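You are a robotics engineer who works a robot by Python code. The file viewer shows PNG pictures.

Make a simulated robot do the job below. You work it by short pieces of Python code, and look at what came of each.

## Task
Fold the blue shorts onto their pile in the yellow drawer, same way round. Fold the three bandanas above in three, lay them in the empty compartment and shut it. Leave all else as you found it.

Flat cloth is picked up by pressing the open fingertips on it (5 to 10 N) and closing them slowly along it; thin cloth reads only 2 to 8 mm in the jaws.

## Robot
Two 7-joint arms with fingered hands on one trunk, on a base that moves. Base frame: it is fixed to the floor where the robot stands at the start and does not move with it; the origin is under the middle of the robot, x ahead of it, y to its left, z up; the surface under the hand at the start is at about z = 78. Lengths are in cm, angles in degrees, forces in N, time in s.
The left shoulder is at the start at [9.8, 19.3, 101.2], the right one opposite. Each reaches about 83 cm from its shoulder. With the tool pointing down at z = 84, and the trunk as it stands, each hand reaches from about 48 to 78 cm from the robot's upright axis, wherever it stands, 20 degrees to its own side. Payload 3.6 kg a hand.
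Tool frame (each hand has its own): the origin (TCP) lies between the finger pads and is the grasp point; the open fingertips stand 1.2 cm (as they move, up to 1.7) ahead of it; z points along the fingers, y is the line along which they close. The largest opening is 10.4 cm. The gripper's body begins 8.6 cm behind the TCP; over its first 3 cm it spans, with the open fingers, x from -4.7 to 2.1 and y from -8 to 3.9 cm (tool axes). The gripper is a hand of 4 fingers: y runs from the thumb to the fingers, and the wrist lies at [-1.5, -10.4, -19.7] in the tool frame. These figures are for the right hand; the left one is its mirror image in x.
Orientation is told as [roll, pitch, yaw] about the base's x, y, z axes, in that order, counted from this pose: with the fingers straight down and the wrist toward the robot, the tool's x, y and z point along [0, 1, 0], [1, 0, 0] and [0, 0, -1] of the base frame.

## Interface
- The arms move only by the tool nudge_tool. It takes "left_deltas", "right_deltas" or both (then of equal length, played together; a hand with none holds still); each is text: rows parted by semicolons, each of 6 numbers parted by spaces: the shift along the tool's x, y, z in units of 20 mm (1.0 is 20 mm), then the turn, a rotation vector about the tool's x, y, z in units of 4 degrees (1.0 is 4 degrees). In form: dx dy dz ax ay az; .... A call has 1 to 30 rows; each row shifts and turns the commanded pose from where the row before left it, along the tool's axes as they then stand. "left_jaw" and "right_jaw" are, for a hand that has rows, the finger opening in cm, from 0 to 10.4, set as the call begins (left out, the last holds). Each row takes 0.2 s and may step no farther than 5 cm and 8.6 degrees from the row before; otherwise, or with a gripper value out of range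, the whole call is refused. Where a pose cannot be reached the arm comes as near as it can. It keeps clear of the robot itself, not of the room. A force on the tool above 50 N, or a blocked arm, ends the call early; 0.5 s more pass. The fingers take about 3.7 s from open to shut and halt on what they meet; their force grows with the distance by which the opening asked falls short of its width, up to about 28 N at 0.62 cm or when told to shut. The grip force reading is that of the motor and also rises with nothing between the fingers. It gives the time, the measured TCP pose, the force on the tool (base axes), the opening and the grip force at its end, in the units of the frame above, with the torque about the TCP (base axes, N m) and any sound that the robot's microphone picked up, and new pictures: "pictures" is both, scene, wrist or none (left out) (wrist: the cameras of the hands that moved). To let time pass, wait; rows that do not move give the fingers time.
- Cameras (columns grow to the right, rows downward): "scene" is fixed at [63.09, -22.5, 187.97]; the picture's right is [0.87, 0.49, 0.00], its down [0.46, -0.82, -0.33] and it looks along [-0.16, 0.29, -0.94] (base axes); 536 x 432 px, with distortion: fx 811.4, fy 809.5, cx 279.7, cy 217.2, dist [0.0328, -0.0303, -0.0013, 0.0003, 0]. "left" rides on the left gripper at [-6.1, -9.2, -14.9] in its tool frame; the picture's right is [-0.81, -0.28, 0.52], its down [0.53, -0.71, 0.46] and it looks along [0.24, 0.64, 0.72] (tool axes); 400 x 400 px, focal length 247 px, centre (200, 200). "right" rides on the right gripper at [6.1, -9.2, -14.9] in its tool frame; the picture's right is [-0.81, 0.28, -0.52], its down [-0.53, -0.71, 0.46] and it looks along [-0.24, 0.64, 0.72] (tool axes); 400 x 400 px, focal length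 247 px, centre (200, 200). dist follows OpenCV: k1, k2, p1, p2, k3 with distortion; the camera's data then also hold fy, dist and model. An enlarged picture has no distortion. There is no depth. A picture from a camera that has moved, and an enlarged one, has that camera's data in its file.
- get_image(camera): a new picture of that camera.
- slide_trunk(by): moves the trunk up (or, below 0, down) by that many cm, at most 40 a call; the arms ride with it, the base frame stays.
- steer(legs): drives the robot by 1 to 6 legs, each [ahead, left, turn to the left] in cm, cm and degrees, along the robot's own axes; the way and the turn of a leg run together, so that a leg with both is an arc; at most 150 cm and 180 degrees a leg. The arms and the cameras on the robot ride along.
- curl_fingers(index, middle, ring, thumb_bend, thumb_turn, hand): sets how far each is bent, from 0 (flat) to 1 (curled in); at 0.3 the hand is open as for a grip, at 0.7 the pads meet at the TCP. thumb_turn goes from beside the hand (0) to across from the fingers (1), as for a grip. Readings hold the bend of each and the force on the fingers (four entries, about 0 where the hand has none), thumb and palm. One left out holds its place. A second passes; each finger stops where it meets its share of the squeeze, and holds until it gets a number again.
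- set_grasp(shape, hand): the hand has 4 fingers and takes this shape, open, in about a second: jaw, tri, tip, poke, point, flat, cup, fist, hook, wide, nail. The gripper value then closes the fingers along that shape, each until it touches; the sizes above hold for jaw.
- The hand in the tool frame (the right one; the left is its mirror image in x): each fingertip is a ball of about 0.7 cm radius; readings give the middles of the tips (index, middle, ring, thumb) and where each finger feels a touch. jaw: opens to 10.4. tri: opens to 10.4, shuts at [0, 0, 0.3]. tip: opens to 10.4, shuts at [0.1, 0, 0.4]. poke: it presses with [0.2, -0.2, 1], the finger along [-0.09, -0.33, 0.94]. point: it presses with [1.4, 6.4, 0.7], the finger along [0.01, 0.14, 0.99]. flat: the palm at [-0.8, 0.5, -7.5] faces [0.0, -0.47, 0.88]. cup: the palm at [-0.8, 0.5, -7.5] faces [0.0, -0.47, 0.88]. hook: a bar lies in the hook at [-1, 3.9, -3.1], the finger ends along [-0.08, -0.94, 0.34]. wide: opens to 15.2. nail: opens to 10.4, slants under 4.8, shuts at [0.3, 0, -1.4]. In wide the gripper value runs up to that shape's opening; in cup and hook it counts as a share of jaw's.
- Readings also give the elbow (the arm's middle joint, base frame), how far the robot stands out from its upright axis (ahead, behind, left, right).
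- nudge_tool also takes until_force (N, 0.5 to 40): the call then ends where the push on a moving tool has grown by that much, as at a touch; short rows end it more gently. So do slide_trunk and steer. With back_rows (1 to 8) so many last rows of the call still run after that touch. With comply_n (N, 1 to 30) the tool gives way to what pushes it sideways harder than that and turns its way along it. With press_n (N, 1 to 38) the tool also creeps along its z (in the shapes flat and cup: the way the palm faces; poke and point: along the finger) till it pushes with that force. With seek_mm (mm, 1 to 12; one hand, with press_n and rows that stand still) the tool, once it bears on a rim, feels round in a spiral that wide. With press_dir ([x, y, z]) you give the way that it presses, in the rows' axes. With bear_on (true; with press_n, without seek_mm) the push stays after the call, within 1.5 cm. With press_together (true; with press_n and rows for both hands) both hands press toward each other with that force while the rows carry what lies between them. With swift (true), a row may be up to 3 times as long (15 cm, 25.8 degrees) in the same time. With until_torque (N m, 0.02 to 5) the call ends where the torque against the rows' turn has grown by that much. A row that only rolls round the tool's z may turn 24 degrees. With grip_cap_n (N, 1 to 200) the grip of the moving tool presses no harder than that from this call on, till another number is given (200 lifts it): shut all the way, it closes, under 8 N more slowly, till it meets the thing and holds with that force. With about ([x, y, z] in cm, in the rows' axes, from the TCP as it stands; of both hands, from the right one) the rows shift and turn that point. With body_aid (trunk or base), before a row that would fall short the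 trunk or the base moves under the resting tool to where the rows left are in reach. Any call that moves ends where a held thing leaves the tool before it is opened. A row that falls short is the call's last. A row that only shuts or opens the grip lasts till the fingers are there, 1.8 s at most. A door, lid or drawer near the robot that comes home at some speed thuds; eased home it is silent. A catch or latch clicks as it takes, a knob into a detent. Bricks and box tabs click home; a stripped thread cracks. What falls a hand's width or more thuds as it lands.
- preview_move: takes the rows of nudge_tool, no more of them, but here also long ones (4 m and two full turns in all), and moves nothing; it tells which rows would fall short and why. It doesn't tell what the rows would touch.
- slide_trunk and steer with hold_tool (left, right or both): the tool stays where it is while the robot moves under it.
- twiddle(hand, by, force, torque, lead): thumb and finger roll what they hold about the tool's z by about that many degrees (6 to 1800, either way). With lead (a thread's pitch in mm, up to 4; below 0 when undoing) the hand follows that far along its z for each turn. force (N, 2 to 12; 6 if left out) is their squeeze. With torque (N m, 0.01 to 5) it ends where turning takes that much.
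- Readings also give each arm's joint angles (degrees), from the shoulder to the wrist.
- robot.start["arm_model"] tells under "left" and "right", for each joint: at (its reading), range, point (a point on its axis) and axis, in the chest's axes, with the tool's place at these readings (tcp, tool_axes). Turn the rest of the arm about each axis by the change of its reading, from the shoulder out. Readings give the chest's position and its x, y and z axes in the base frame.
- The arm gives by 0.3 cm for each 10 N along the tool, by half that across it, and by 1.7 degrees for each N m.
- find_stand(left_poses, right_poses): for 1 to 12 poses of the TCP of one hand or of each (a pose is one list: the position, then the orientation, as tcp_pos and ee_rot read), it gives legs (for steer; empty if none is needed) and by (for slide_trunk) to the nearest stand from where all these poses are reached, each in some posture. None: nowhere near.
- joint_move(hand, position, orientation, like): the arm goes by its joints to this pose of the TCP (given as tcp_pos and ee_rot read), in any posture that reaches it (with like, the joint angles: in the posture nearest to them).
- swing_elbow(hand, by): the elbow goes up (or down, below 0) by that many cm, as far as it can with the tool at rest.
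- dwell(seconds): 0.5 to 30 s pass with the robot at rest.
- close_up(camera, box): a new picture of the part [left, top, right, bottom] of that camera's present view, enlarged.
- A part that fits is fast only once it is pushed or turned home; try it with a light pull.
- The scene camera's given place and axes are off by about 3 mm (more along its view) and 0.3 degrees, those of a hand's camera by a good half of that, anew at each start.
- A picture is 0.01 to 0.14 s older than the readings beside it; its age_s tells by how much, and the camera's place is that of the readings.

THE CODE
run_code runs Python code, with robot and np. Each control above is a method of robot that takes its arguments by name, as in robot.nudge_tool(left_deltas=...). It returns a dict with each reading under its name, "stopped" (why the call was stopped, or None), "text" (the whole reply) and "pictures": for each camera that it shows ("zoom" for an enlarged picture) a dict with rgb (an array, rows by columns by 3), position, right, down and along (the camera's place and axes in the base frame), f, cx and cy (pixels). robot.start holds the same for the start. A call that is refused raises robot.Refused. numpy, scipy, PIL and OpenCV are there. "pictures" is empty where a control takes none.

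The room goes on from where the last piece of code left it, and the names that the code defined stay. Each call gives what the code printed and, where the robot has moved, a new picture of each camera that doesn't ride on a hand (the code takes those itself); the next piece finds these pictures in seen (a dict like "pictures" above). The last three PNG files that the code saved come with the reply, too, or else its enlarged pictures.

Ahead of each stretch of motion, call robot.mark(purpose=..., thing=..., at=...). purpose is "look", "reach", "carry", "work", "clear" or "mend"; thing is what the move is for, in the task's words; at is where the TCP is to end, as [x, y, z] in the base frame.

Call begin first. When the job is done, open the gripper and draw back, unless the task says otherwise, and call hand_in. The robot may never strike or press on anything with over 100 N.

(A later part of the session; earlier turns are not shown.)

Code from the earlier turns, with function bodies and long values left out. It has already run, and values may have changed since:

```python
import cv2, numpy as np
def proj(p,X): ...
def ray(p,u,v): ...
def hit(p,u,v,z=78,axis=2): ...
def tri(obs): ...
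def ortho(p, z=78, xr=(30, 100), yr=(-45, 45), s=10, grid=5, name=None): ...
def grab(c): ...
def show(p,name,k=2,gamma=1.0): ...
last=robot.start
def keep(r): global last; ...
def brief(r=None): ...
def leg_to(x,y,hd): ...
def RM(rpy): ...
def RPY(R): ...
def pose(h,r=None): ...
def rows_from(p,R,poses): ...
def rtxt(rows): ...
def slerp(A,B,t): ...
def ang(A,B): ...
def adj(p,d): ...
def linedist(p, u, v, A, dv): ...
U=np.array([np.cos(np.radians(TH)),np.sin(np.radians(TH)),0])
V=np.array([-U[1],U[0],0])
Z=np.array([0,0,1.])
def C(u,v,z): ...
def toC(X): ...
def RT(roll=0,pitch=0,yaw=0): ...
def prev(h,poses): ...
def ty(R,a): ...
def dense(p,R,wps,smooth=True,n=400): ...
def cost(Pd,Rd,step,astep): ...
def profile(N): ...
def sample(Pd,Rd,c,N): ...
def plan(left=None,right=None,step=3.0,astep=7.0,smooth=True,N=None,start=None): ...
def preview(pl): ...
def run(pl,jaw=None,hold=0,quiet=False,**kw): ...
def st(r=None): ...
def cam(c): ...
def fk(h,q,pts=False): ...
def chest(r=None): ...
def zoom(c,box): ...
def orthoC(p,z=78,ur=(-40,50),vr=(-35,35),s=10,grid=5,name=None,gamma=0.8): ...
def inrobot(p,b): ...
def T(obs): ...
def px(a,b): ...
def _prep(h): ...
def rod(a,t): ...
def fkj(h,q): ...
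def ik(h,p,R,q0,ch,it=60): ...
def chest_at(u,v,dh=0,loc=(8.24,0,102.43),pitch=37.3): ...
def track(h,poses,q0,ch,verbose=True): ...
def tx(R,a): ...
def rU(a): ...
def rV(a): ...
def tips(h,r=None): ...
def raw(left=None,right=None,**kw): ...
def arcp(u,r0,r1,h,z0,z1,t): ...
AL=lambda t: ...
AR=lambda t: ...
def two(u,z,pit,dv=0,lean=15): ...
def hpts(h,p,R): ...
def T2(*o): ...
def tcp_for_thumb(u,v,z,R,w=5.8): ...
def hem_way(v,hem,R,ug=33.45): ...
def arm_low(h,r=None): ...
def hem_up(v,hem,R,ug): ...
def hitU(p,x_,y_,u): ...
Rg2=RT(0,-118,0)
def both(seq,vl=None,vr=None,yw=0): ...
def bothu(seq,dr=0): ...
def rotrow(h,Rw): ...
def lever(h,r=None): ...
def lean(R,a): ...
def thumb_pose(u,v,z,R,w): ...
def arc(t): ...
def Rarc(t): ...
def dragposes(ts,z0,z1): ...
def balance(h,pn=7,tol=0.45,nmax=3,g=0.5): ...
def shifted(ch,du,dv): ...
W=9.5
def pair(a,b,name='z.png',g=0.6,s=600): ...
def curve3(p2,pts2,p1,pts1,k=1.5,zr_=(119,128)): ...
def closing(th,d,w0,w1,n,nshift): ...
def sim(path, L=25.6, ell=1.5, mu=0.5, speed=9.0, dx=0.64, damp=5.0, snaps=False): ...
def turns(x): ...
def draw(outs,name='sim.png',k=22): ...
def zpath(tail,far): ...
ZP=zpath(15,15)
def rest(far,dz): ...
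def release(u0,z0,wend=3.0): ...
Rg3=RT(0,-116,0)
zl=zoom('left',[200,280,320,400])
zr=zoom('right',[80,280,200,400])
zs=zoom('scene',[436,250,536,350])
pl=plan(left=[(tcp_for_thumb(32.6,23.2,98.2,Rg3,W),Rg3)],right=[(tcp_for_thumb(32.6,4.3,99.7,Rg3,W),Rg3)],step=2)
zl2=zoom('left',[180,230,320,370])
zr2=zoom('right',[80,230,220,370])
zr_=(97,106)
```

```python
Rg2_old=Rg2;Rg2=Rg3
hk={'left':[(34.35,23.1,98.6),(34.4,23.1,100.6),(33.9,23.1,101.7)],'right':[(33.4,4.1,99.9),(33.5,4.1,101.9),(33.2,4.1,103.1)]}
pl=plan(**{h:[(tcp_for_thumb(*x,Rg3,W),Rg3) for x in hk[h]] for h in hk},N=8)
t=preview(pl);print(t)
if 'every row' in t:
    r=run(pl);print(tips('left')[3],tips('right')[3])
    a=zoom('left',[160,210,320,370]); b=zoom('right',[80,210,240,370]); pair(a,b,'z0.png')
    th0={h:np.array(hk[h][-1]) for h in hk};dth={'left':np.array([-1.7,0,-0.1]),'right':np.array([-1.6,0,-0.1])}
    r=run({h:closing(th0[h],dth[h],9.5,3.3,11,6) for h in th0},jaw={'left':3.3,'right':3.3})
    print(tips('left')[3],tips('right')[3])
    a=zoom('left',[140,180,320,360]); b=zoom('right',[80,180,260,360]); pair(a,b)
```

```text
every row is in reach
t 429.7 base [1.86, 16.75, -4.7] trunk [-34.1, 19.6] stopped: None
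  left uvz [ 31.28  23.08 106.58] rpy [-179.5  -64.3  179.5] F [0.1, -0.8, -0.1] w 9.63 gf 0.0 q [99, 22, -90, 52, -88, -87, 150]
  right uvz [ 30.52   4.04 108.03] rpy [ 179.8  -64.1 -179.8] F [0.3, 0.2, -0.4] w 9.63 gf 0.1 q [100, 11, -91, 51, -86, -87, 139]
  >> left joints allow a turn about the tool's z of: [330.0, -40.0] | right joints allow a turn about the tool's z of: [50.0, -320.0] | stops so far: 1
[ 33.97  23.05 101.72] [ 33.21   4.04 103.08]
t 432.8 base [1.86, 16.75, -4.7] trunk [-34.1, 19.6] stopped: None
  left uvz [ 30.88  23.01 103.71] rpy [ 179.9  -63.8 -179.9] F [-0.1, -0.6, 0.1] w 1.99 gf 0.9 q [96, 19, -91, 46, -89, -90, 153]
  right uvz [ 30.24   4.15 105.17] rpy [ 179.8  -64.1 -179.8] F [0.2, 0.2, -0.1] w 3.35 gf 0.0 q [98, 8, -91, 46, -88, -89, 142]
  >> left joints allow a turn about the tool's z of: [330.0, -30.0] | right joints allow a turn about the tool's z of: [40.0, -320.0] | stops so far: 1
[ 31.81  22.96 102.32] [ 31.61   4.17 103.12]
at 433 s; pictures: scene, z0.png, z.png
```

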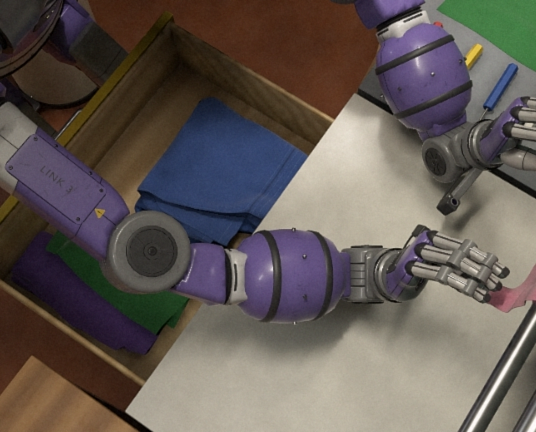

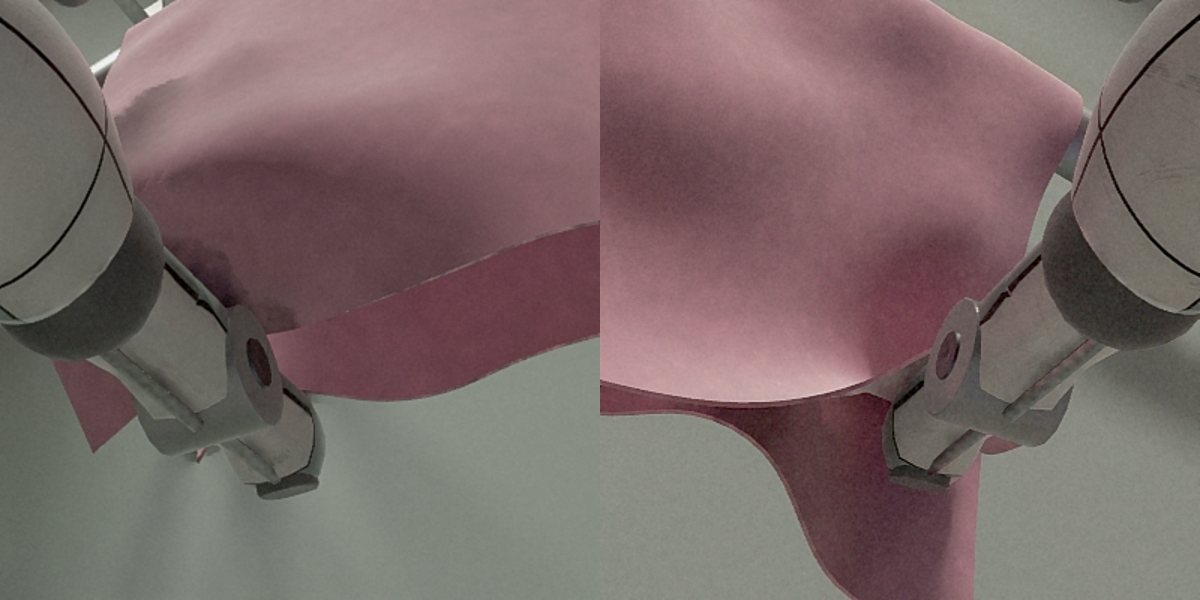

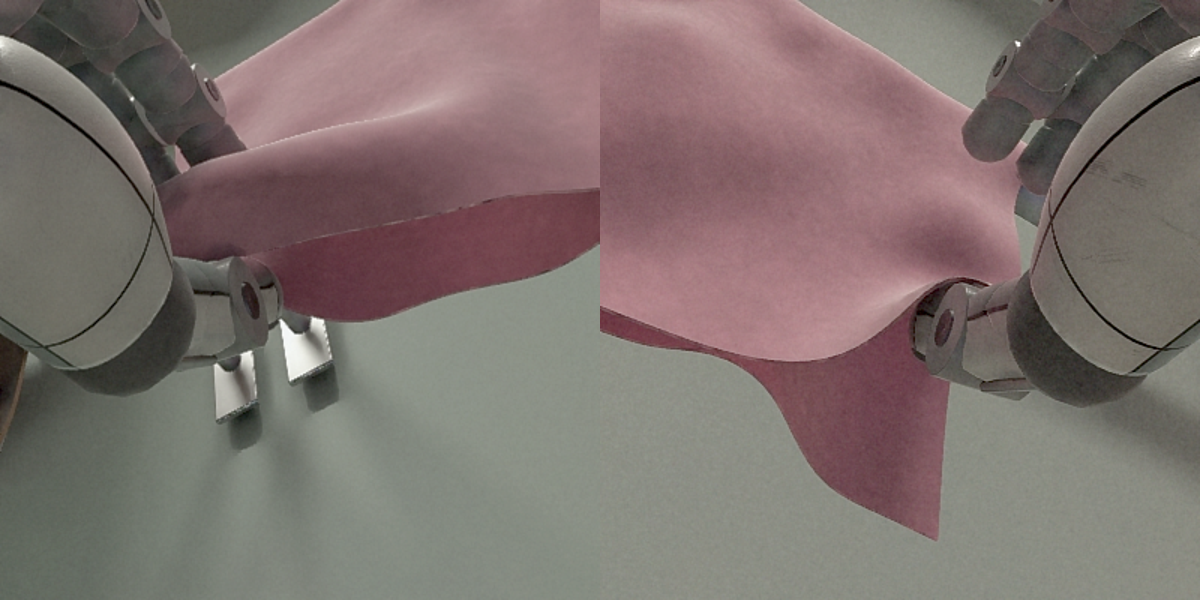

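```python
p,R=pose('left')
r=run({'left':[(p-U*a_-Z*b_,R) for a_,b_ in ((0.2,0.2),(0.5,0.6),(0.8,0.95),(1.0,1.15))]},jaw={'left':3.6},hold=1)
print(tips('left'))
a=zoom('left',[140,180,320,360]); b=zoom('right',[0,100,200,300]); pair(a,b)
```

```text
t 435.2 base [1.86, 16.75, -4.7] trunk [-34.1, 19.6] stopped: None
  left uvz [ 29.82  23.09 102.52] rpy [ 179.8  -63.9 -179.9] F [-0.1, -0.7, -0.1] w 3.55 gf 0.0 q [95, 20, -91, 49, -90, -91, 152]
  right uvz [ 30.24   4.14 105.17] rpy [ 179.8  -64.1 -179.8] F [0.3, 0.0, 0.1] w 3.35 gf 0.0 q [98, 8, -91, 46, -88, -89, 142]
  >> left joints allow a turn about the tool's z of: [330.0, -30.0] | stops so far: 1
[[ 29.06  22.54 105.01]
 [ 29.03  24.19 104.92]
 [ 28.64  25.87 104.86]
 [ 31.22  23.02 100.31]]
at 436 s; pictures: scene, z.png
```

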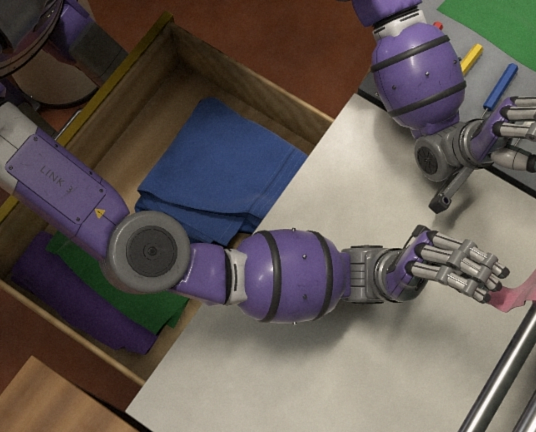

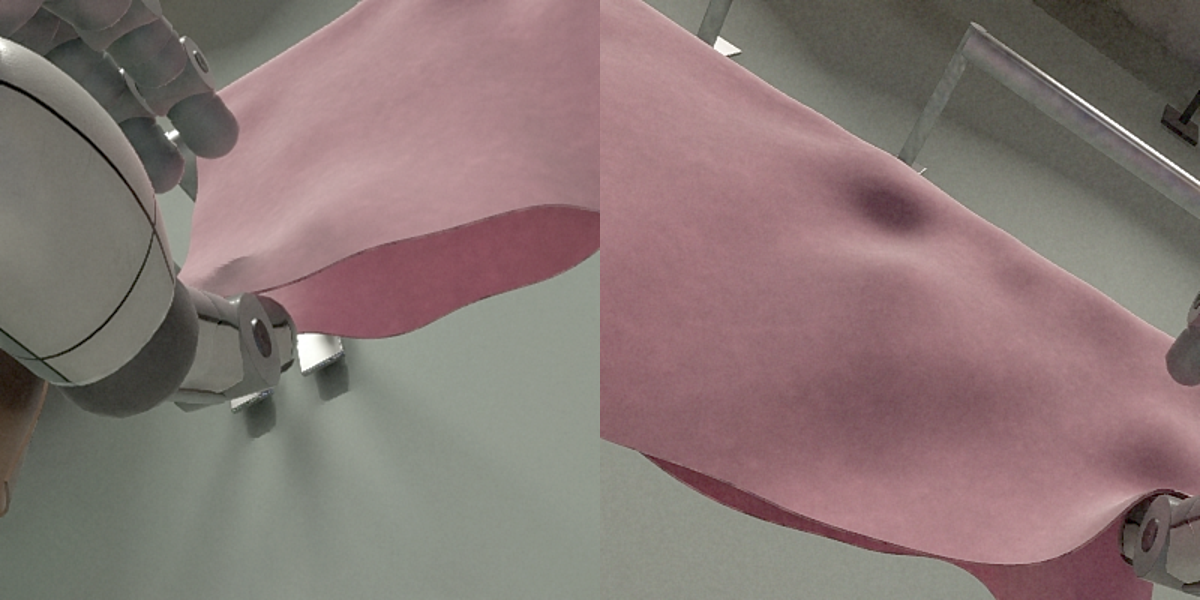

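```python
r=run({'left':closing(np.array([31.25,23.05,100.3]),np.array([0.3,0,0.9]),3.6,0,7,7),'right':closing(np.array([31.6,4.1,103.0]),np.zeros(3),3.3,0,7,1)},jaw={'left':0,'right':0},hold=2,grip_cap_n=16)
print(tips('left'),tips('right'))
a=zoom('left',[140,180,320,360]); b=zoom('right',[80,180,260,360]); pair(a,b)
```

```text
t 438.0 base [1.86, 16.75, -4.7] trunk [-34.1, 19.6] stopped: None
  left uvz [ 30.95  23.05 101.86] rpy [ 179.8  -63.8 -179.9] F [-0.1, -0.7, 0.0] w 0.0 gf 15.8 q [95, 16, -91, 40, -90, -91, 156]
  right uvz [ 30.97   4.09 103.62] rpy [-179.3  -63.8  179.4] F [0.7, 0.1, -0.1] w 0.0 gf 16.1 q [96, 4, -91, 36, -88, -90, 148]
  >> left joints allow a turn about the tool's z of: [330.0, -20.0] | right joints allow a turn about the tool's z of: [30.0, -320.0] | stops so far: 1
[[ 31.1   22.39 102.7 ]
 [ 31.32  24.14 102.27]
 [ 30.95  25.81 101.93]
 [ 31.61  22.96 101.63]] [[ 31.27   4.75 104.22]
 [ 31.19   2.92 104.06]
 [ 31.03   1.43 103.62]
 [ 31.68   4.1  103.1 ]]
at 438 s; pictures: scene, z.png
```

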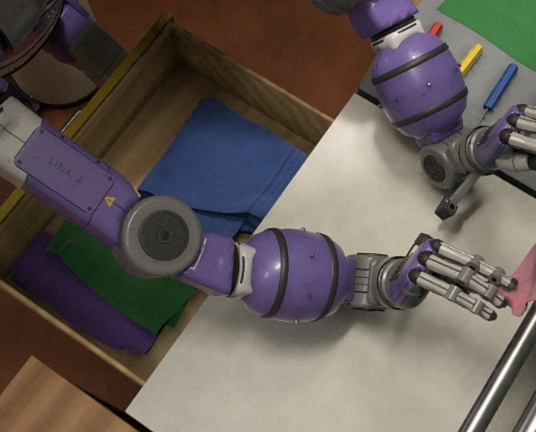

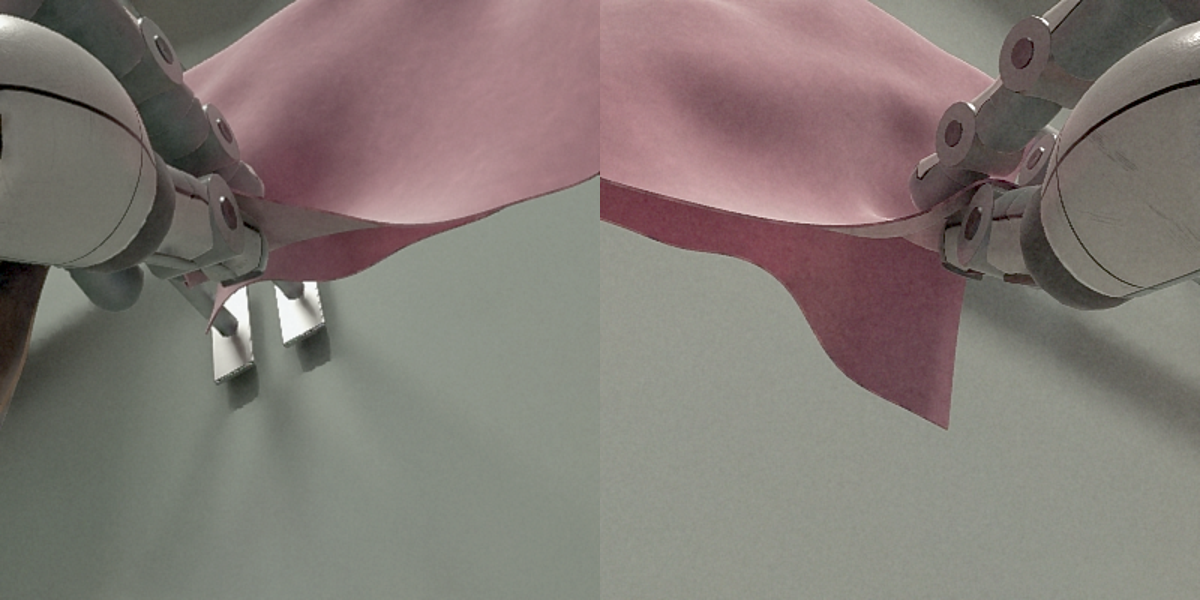

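```python
VL,VR=23.7,3.45
pl=plan(left=[(C(26,23.25,104),RT(0,-112,0)),(C(19,VL,107),RT(0,-100,0)),(C(12,VL,110),RT(0,-82,0))],right=[(C(26,3.9,104.8),RT(0,-112,0)),(C(19,VR,107),RT(0,-100,0)),(C(12,VR,110),RT(0,-82,0))],step=2.2,astep=6)
t=preview(pl);print(t)
robot.mark(purpose='carry',thing='pink bandana',at=C(19.5,-14.9,107.5).tolist())
if 'every row' in t:
    r=run(pl)
    if not r['stopped']:
        b0=toC(np.r_[last['robot x, y, heading'][:2],0]);print(b0)
        r=keep(robot.steer(legs=[[-5.5,-0.7,0],[-51.8-b0[0]+5.5,-9.7-b0[1]+0.7,0]]));st()
    pl_=cam('left');pr_=cam('right');pair(pl_,pr_,g=0.7)
```

```text
every row is in reach
t 441.9 base [1.86, 16.75, -4.7] trunk [-34.1, 19.6] stopped: None
  left uvz [ 12.04  23.62 110.1 ] rpy [  0.7 -82.   -0.4] F [0.0, -0.7, -0.3] w 0.0 gf 15.6 q [102, 59, -88, 140, -48, -82, 96]
  right uvz [ 11.98   3.47 110.02] rpy [ -0.9 -81.9   0.7] F [0.3, 0.4, -0.4] w 0.0 gf 15.6 q [98, 36, -84, 134, -50, -92, 81]
  >> left joints allow a turn about the tool's z of: [300.0, -110.0] | right joints allow a turn about the tool's z of: [120.0, -320.0] | stops so far: 1
[-41.33928368   8.18022769   0.        ]
t 444.8 base [-10.34, -0.15, -4.4] trunk [-34.0, 19.6] stopped: None
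  left uvz [  1.74   5.72 110.09] rpy [  0.2 -81.9   0.1] F [-0.1, -0.7, -0.3] w 0.0 gf 15.5 q [102, 59, -87, 140, -48, -82, 96]
  right uvz [  1.67 -14.32 110.03] rpy [ -1.  -82.    0.9] F [0.4, 0.4, -0.1] w 0.0 gf 15.4 q [98, 36, -84, 134, -50, -92, 81]
at 445 s; pictures: scene, z.png
```

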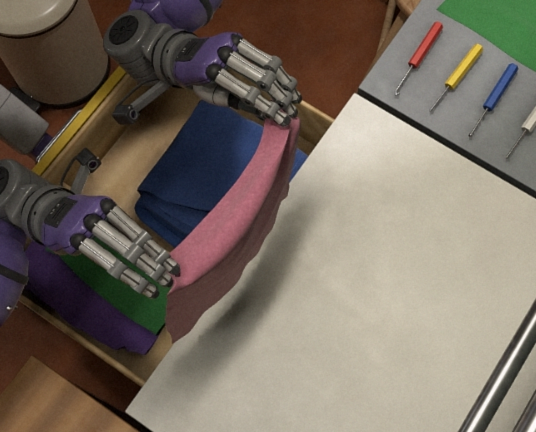

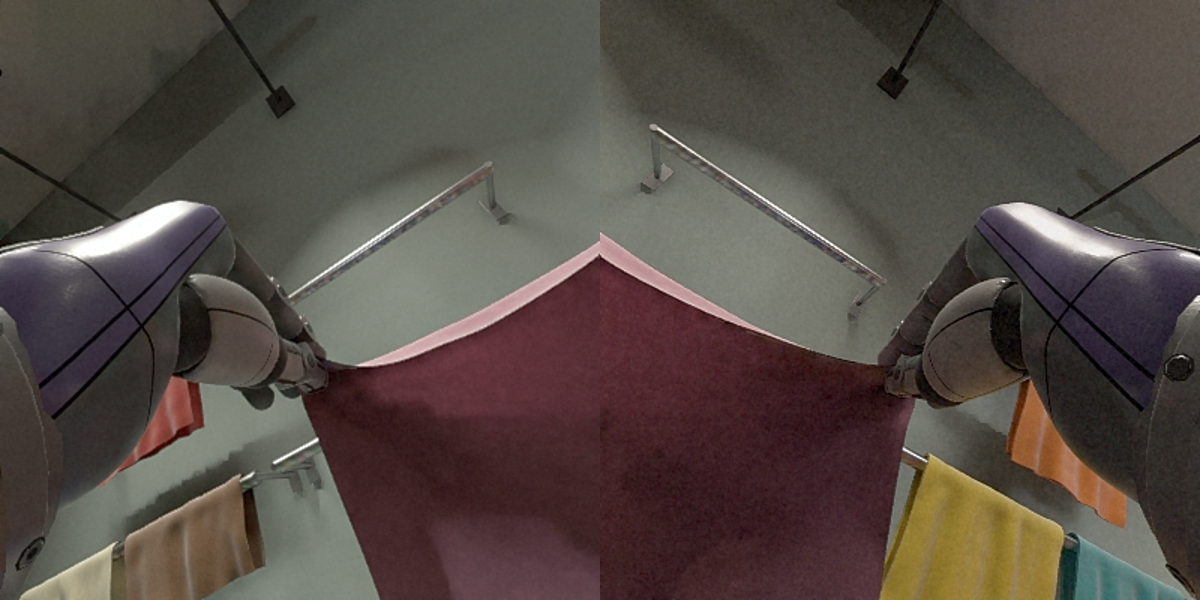

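```python
z=zoom('scene',[130,100,330,360]); show(z,'z2.png',2,0.7);Pz=z
ps=cam('scene')
for L in (25,27,29):
    print(L,[ (proj(z,C(2.6,v,110-L))[0]*2).round().tolist() for v in (-16.8,-4.3,8.2)])
```

```text
25 [[393.0, 799.0], [580.0, 538.0], [756.0, 293.0]]
27 [[399.0, 808.0], [583.0, 552.0], [755.0, 310.0]]
29 [[404.0, 818.0], [585.0, 565.0], [754.0, 327.0]]
at 447 s; pictures: z2.png
```

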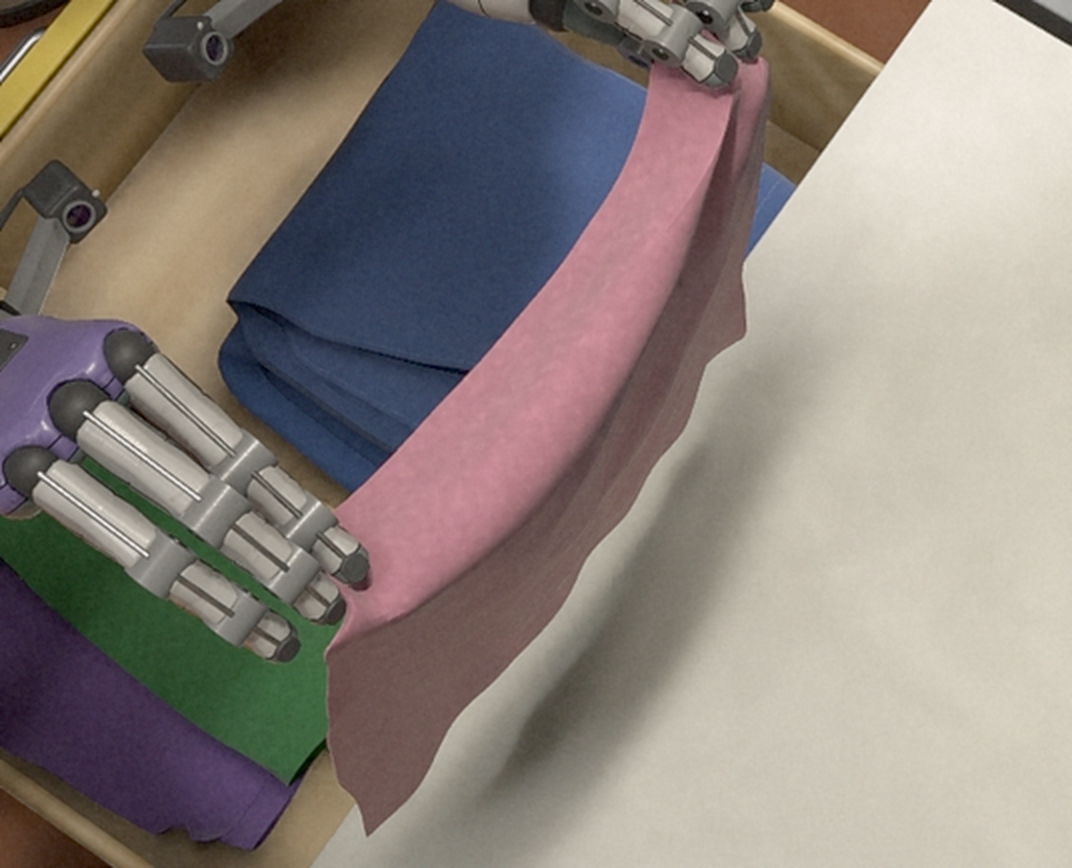

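```python
VL,VR=-7.0+10.45,-7.0-10.45
ZQ=[(u-1.0,z_+1.0,p_) for u,z_,p_ in ZP[:6]];ZQ[0]=(ZQ[0][0],107.3,ZQ[0][2])
pl=plan(**both([(10,109.5,-55),ZQ[0]]),step=2.6,astep=7);t=preview(pl);print(t)
if 'every row' in t:
    r=run(pl,hold=2)
    pl_=cam('left');pr_=cam('right');pair(pl_,pr_,g=0.7)
```

```text
every row is in reach
t 449.8 base [-10.35, -0.18, -4.4] trunk [-34.0, 19.6] stopped: None
  left uvz [ 18.47   3.4  107.35] rpy [  0.1 -29.9  -0.1] F [-0.3, -1.2, 0.0] w 0.0 gf 15.9 q [125, 38, -78, 95, 36, -67, 63]
  right uvz [ 18.43 -17.49 107.33] rpy [  0.2 -30.2  -0.3] F [0.4, 0.7, 0.0] w 0.0 gf 15.8 q [116, 29, -66, 94, 28, -76, 60]
  >> left joints allow a turn about the tool's z of: [110.0, -120.0] | right joints allow a turn about the tool's z of: [100.0, -110.0] | stops so far: 1
at 450 s; pictures: scene, z.png
```

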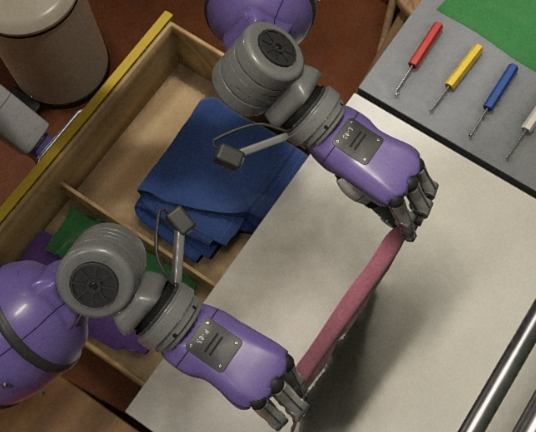

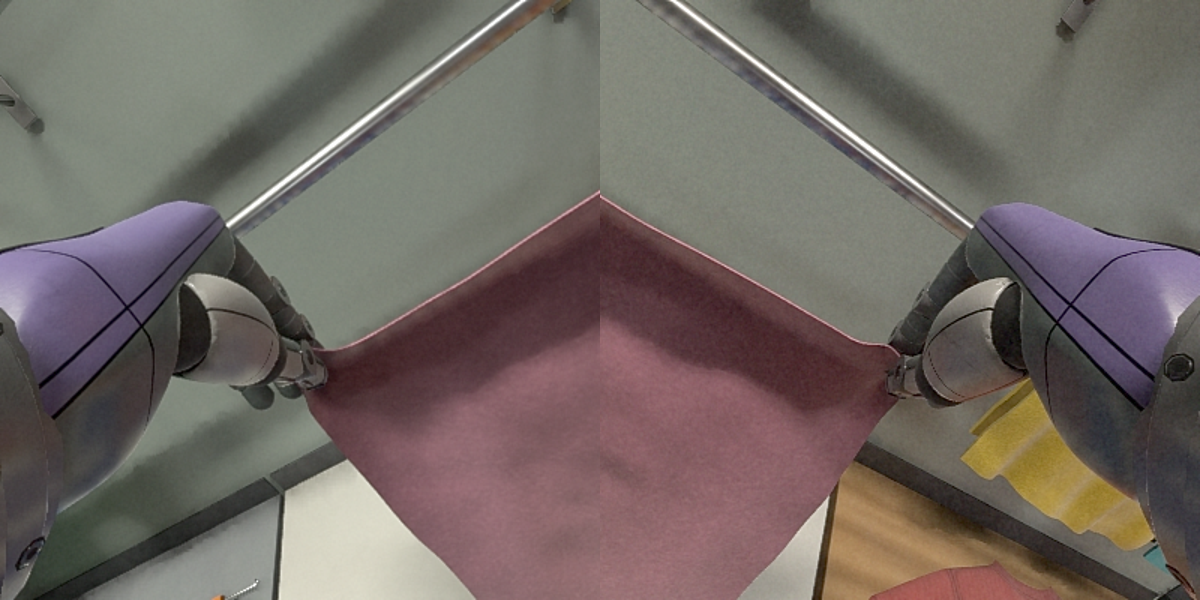

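```python
VL,VR=-7.0+10.35,-7.0-10.35
robot.mark(purpose='work',thing='pink bandana: fold in three',at=C(10.5,VR,81).tolist())
r=run(plan(**both(ZQ[1:6]),step=1.7,astep=6))
ps=cam('scene'); a=orthoC(ps,78.2,(-2,28),(-26,12),22,name='o2.png',gamma=0.6)
pl_=cam('left');pr_=cam('right');pair(pl_,pr_,g=0.6)
```

```text
t 453.6 base [-10.35, -0.18, -4.4] trunk [-34.0, 19.6] stopped: None
  left uvz [ 2.35  3.3  96.76] rpy [ -0.2 -21.9   0.1] F [-0.3, -0.8, -0.2] w 0.0 gf 16.1 q [114, 52, -81, 132, 31, -84, 80]
  right uvz [  2.28 -17.48  96.85] rpy [ -0.3 -21.8   0.3] F [0.2, 0.2, -0.1] w 0.0 gf 15.7 q [104, 39, -69, 130, 25, -96, 75]
  >> left joints allow a turn about the tool's z of: [240.0, -90.0] | right joints allow a turn about the tool's z of: [80.0, -250.0] | stops so far: 1
at 454 s; pictures: scene, o2.png, z.png
```

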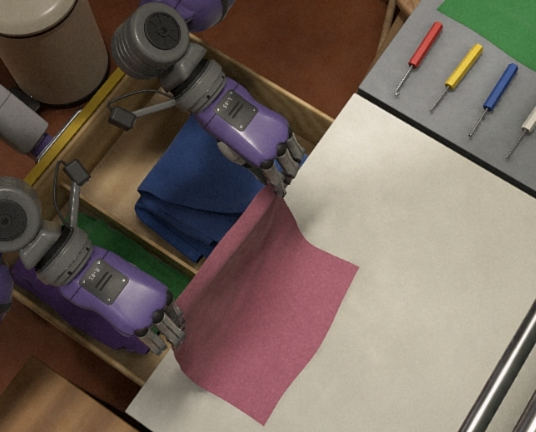

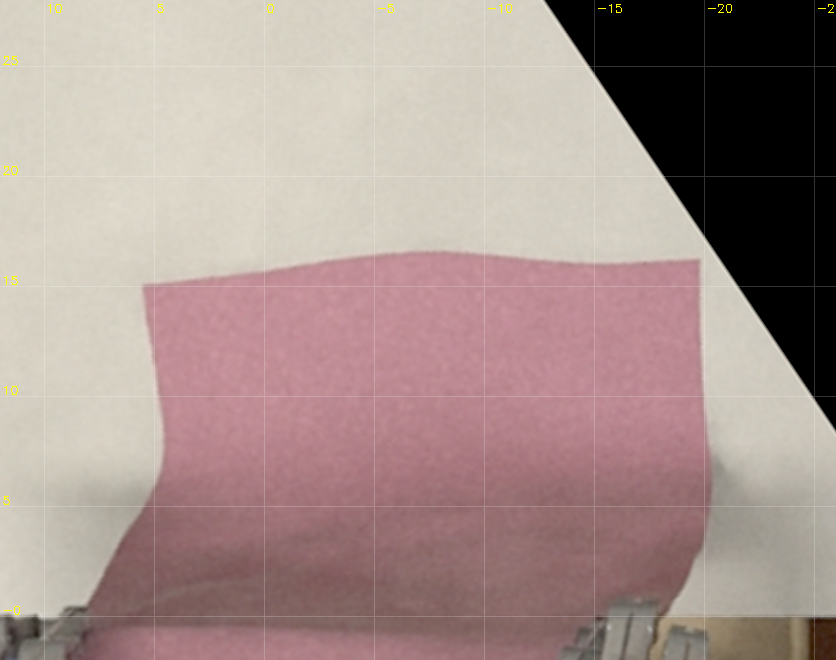

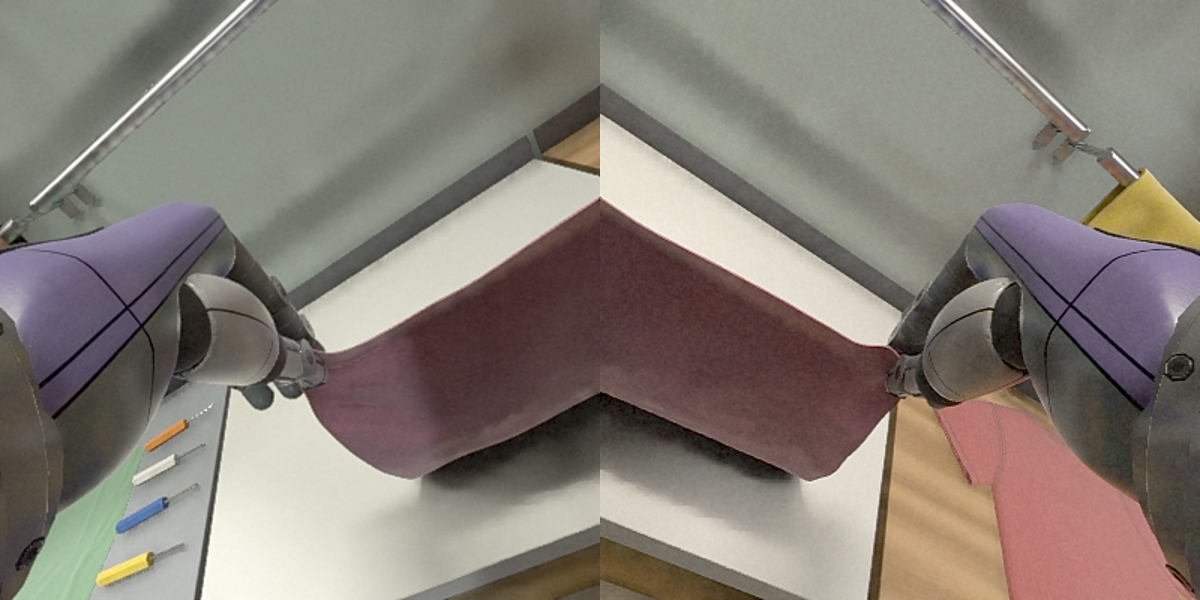

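```python
RS=rest(16.15,0.4)
p1=plan(**both(RS[:5]),step=1.7,astep=6)
end={h:p1[h][-1] for h in p1}
p2=plan(**both([(14.8,84.7,-27),(11.9,82.7,-33),(9.7,81.1,-35)]),step=1.5,astep=5,start=end)
r=run({h:p1[h]+p2[h] for h in p1})
ps=cam('scene'); a=orthoC(ps,78.6,(-2,28),(-26,12),22,name='o2.png',gamma=0.6)
pl_=cam('left');pr_=cam('right');pair(pl_,pr_,g=0.6)
```

```text
t 459.0 base [-10.35, -0.18, -4.4] trunk [-34.0, 19.6] stopped: None
  left uvz [ 9.7   3.35 81.07] rpy [  0.1 -35.   -0. ] F [-0.2, -0.7, -0.1] w 0.0 gf 16.0 q [91, 45, -89, 110, -13, -65, 95]
  right uvz [  9.7  -17.36  81.04] rpy [  0.1 -34.9   0.1] F [0.2, 0.1, 0.0] w 0.0 gf 16.4 q [83, 36, -79, 107, -15, -70, 86]
  >> left joints allow a turn about the tool's z of: [330.0, -180.0] | right joints allow a turn about the tool's z of: [160.0, -100.0] | stops so far: 1
at 459 s; pictures: scene, o2.png, z.png
```

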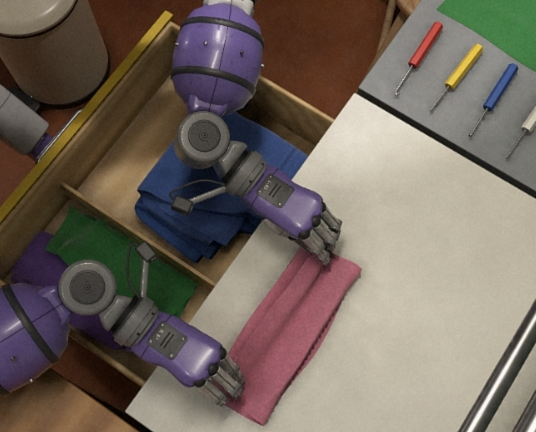

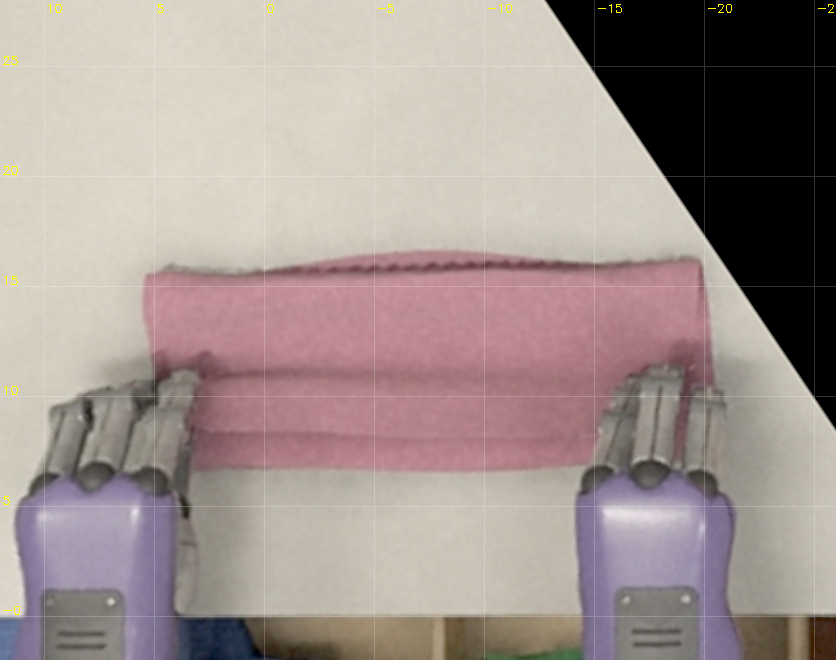

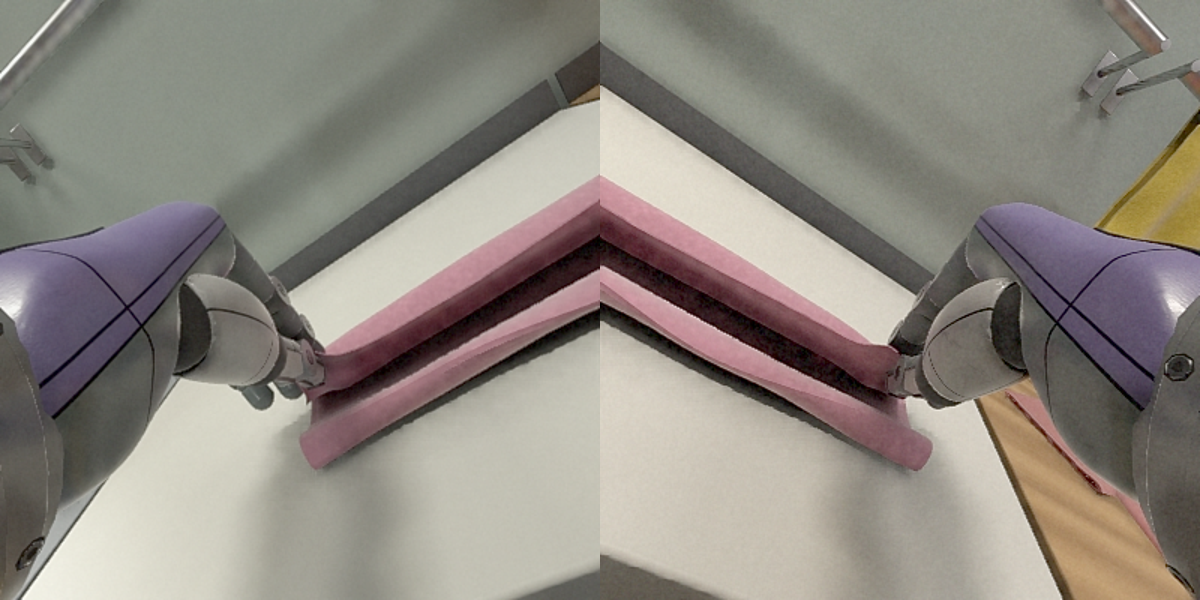

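```python
robot.mark(purpose='clear',thing='pink bandana',at=C(4,VR,83).tolist())
r=run(release(9.4,81.1),jaw={'left':3.0,'right':3.0})
ps=cam('scene'); a=orthoC(ps,78.6,(-2,28),(-26,12),22,name='o2.png',gamma=0.6)
pl_=cam('left');pr_=cam('right');pair(pl_,pr_,g=0.6)
z=zoom('scene',[200,350,290,432]); a=orthoC(z,78.5,(4,19),(-23,-12),50,grid=1,name='o.png',gamma=0.6)
```

```text
t 461.5 base [-10.35, -0.18, -4.4] trunk [-34.0, 19.6] stopped: None
  left uvz [ 4.11  3.4  82.74] rpy [  0.2 -35.   -0.1] F [0.0, -0.5, -0.2] w 2.89 gf 0.0 q [89, 50, -90, 123, -15, -73, 94]
  right uvz [  4.11 -17.25  82.72] rpy [  0.1 -34.9  -0.4] F [0.3, 0.1, -0.3] w 3.04 gf 0.0 q [81, 39, -80, 120, -17, -80, 85]
  >> left joints allow a turn about the tool's z of: [90.0, -110.0] | right joints allow a turn about the tool's z of: [110.0, -100.0] | stops so far: 1
at 461 s; pictures: scene, o2.png, z.png, o.png
```

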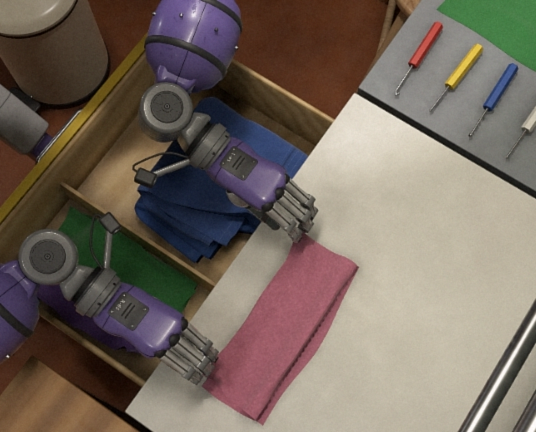

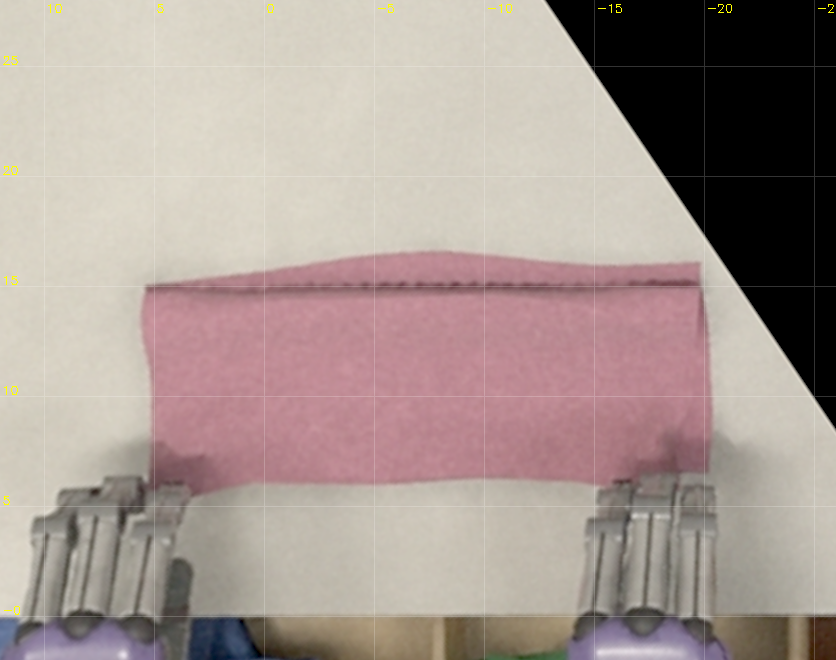

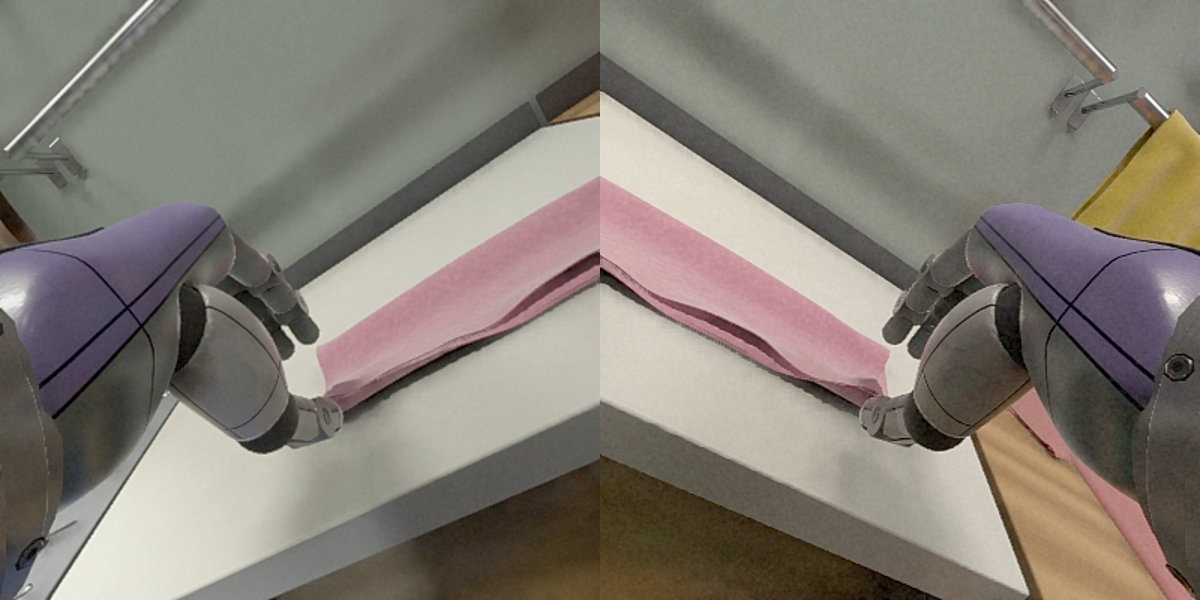

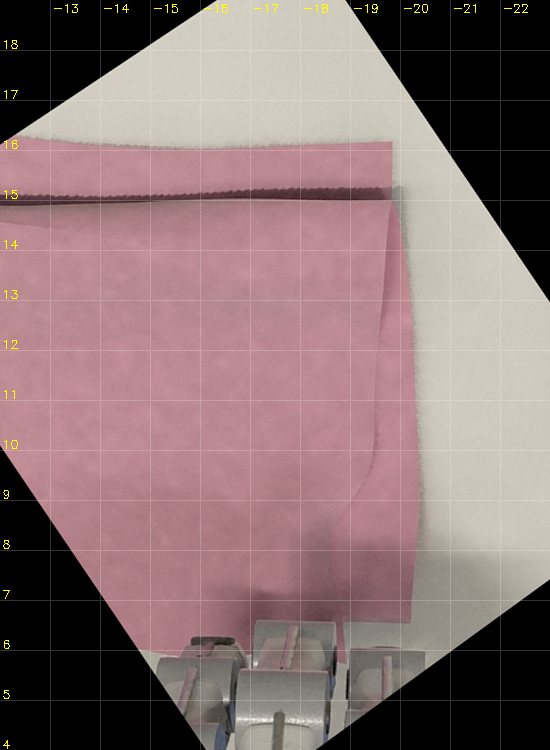

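```python
Rp=RT(-1.0,-1.5,90)
robot.mark(purpose='reach',thing='pink bandana: pinch its end',at=C(10.8,-18,79.2).tolist())
pl=plan(right=[(C(6.5,-18,85),RT(0,-22,35)),(C(10.3,-18.1,83.3),RT(-1,-4,82)),(C(10.8,-18.05,79.75),Rp)],left=[(C(2,9,86),RT(0,-38,-5)),(C(-6,22,85),RT(0,-45,-15))],step=3.5,astep=7.5)
t=preview(pl);print(len(pl['left']),t)
if 'every row' in t:
    r=run(pl,jaw={'right':4.8,'left':0.6})
    r=raw(right=[np.zeros(6)]*6,press_n=7,grip_cap_n=10)
    print(tips('right'),lever('right'))
    z=zoom('right',[90,150,290,350]); show(z,'z.png',1.8,0.6)
```

```text
15 every row is in reach
t 465.0 base [-10.35, -0.18, -4.4] trunk [-34.0, 19.6] stopped: None
  left uvz [-5.98 21.98 84.93] rpy [ -0.2 -45.2 -14.9] F [0.0, -0.6, -0.2] w 0.62 gf 0.1 q [76, 95, -91, 126, -76, -38, 148]
  right uvz [ 10.75 -18.03  79.81] rpy [-1.2 -1.6 90.2] F [-0.3, 0.3, 0.2] w 4.6 gf 0.0 q [112, 24, -93, 50, 125, -64, -77]
  >> left joints allow a turn about the tool's z of: [30.0, -110.0] | right joints allow a turn about the tool's z of: [40.0, -10.0] | stops so far: 1
t 466.5 base [-10.35, -0.18, -4.4] trunk [-34.0, 19.6] stopped: None
  left uvz [-5.99 21.95 84.95] rpy [ -0.2 -45.2 -14.9] F [0.1, -0.6, -0.2] w 0.62 gf 0.1 q [76, 95, -91, 126, -76, -38, 148]
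  right uvz [ 10.82 -18.    79.22] rpy [-1.3 -1.3 90.1] F [0.2, 0.1, 7.2] w 4.68 gf 0.0 q [111, 23, -92, 49, 125, -64, -77]
[[ 10.29 -14.91  78.85]
 [ 11.9  -14.88  78.94]
 [ 13.48 -14.91  79.36]
 [ 10.76 -21.15  78.84]] (-2.26, 7.2)
at 467 s; pictures: scene, z.png
```

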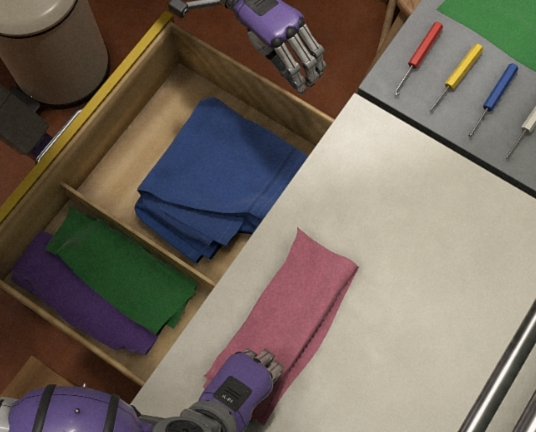

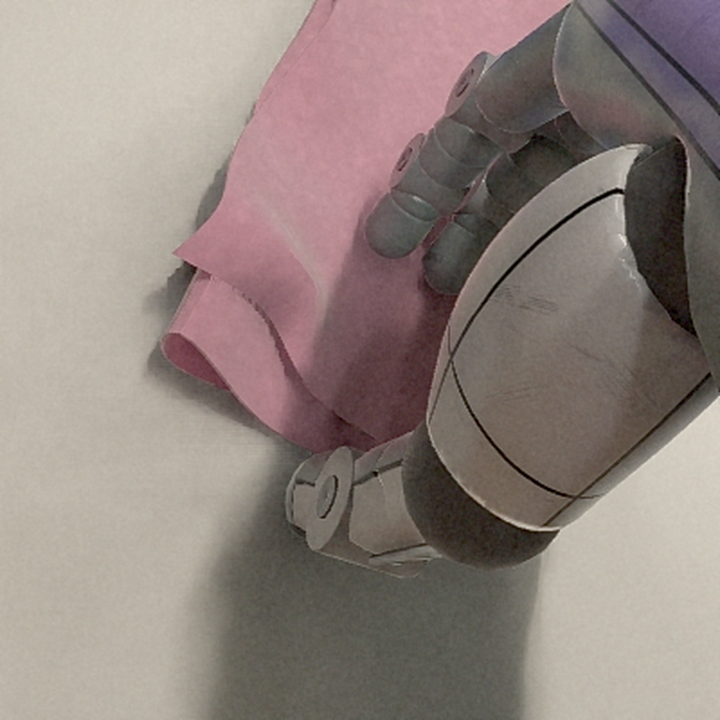

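```python
r=raw(right=[np.array([0,0,0,0.45/4,0,0]),np.zeros(6)],press_n=7);print(lever('right'))
r=raw(right=[np.zeros(6)]+[np.array([0,0,0,-0.3/4,0,0])]*6+[np.zeros(6)]*3,right_jaw=0,press_n=7)
print(tips('right'),lever('right'))
z=zoom('right',[90,150,290,350]); show(z,'z0.png',1.5,0.6)
robot.mark(purpose='carry',thing='pink bandana',at=C(-25,-16,67).tolist())
p,R=pose('right')
r=run({'right':[(p+dz*Z+du*V,R) for dz,du in ((0.6,0),(1.4,0.05),(2.4,0.2),(3.6,0.4))]})
z=zoom('right',[90,150,290,350]); show(z,'z.png',1.8,0.6)
z=zoom('scene',[170,210,400,432]); show(z,'z2.png',1.3,0.7)
```

```text
t 467.1 base [-10.35, -0.18, -4.4] trunk [-34.0, 19.6] stopped: None
  left uvz [-5.99 21.95 84.96] rpy [ -0.2 -45.3 -14.9] F [-0.1, -0.4, -0.3] w 0.62 gf 0.1 q [76, 95, -91, 126, -76, -38, 148]
  right uvz [ 10.83 -17.99  79.22] rpy [-1.4 -1.1 90.1] F [-0.5, 0.0, 6.1] w 4.8 gf 0.0 q [111, 23, -92, 49, 124, -64, -77]
(-1.48, 6.1)
t 471.5 base [-10.35, -0.18, -4.4] trunk [-34.0, 19.6] stopped: None
  left uvz [-6.02 21.95 84.98] rpy [ -0.2 -45.2 -14.9] F [-0.2, -0.5, -0.2] w 0.62 gf 0.1 q [76, 95, -91, 126, -76, -38, 148]
  right uvz [ 10.87 -18.02  79.35] rpy [-1.3 -2.7 90. ] F [0.7, -0.6, 7.6] w 0.0 gf 10.3 q [111, 24, -91, 48, 125, -64, -78]
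[[  9.99 -17.73  78.88]
 [ 11.91 -17.72  78.94]
 [ 13.76 -18.01  79.27]
 [ 10.93 -18.99  78.94]] (-0.98, 7.6)
t 472.8 base [-10.35, -0.18, -4.4] trunk [-33.8, 19.8] stopped: None
  left uvz [-5.98 21.95 84.96] rpy [ -0.2 -45.2 -14.9] F [0.0, -0.5, -0.3] w 0.62 gf 0.1 q [76, 96, -91, 126, -76, -38, 148]
  right uvz [ 10.84 -17.64  82.57] rpy [-1.1 -2.6 90. ] F [0.0, 0.1, -0.3] w 0.0 gf 9.8 q [114, 25, -90, 52, 124, -66, -74]
  >> right joints allow a turn about the tool's z of: [40.0, -20.0] | stops so far: 1
at 473 s; pictures: scene, z0.png, z.png, z2.png
```

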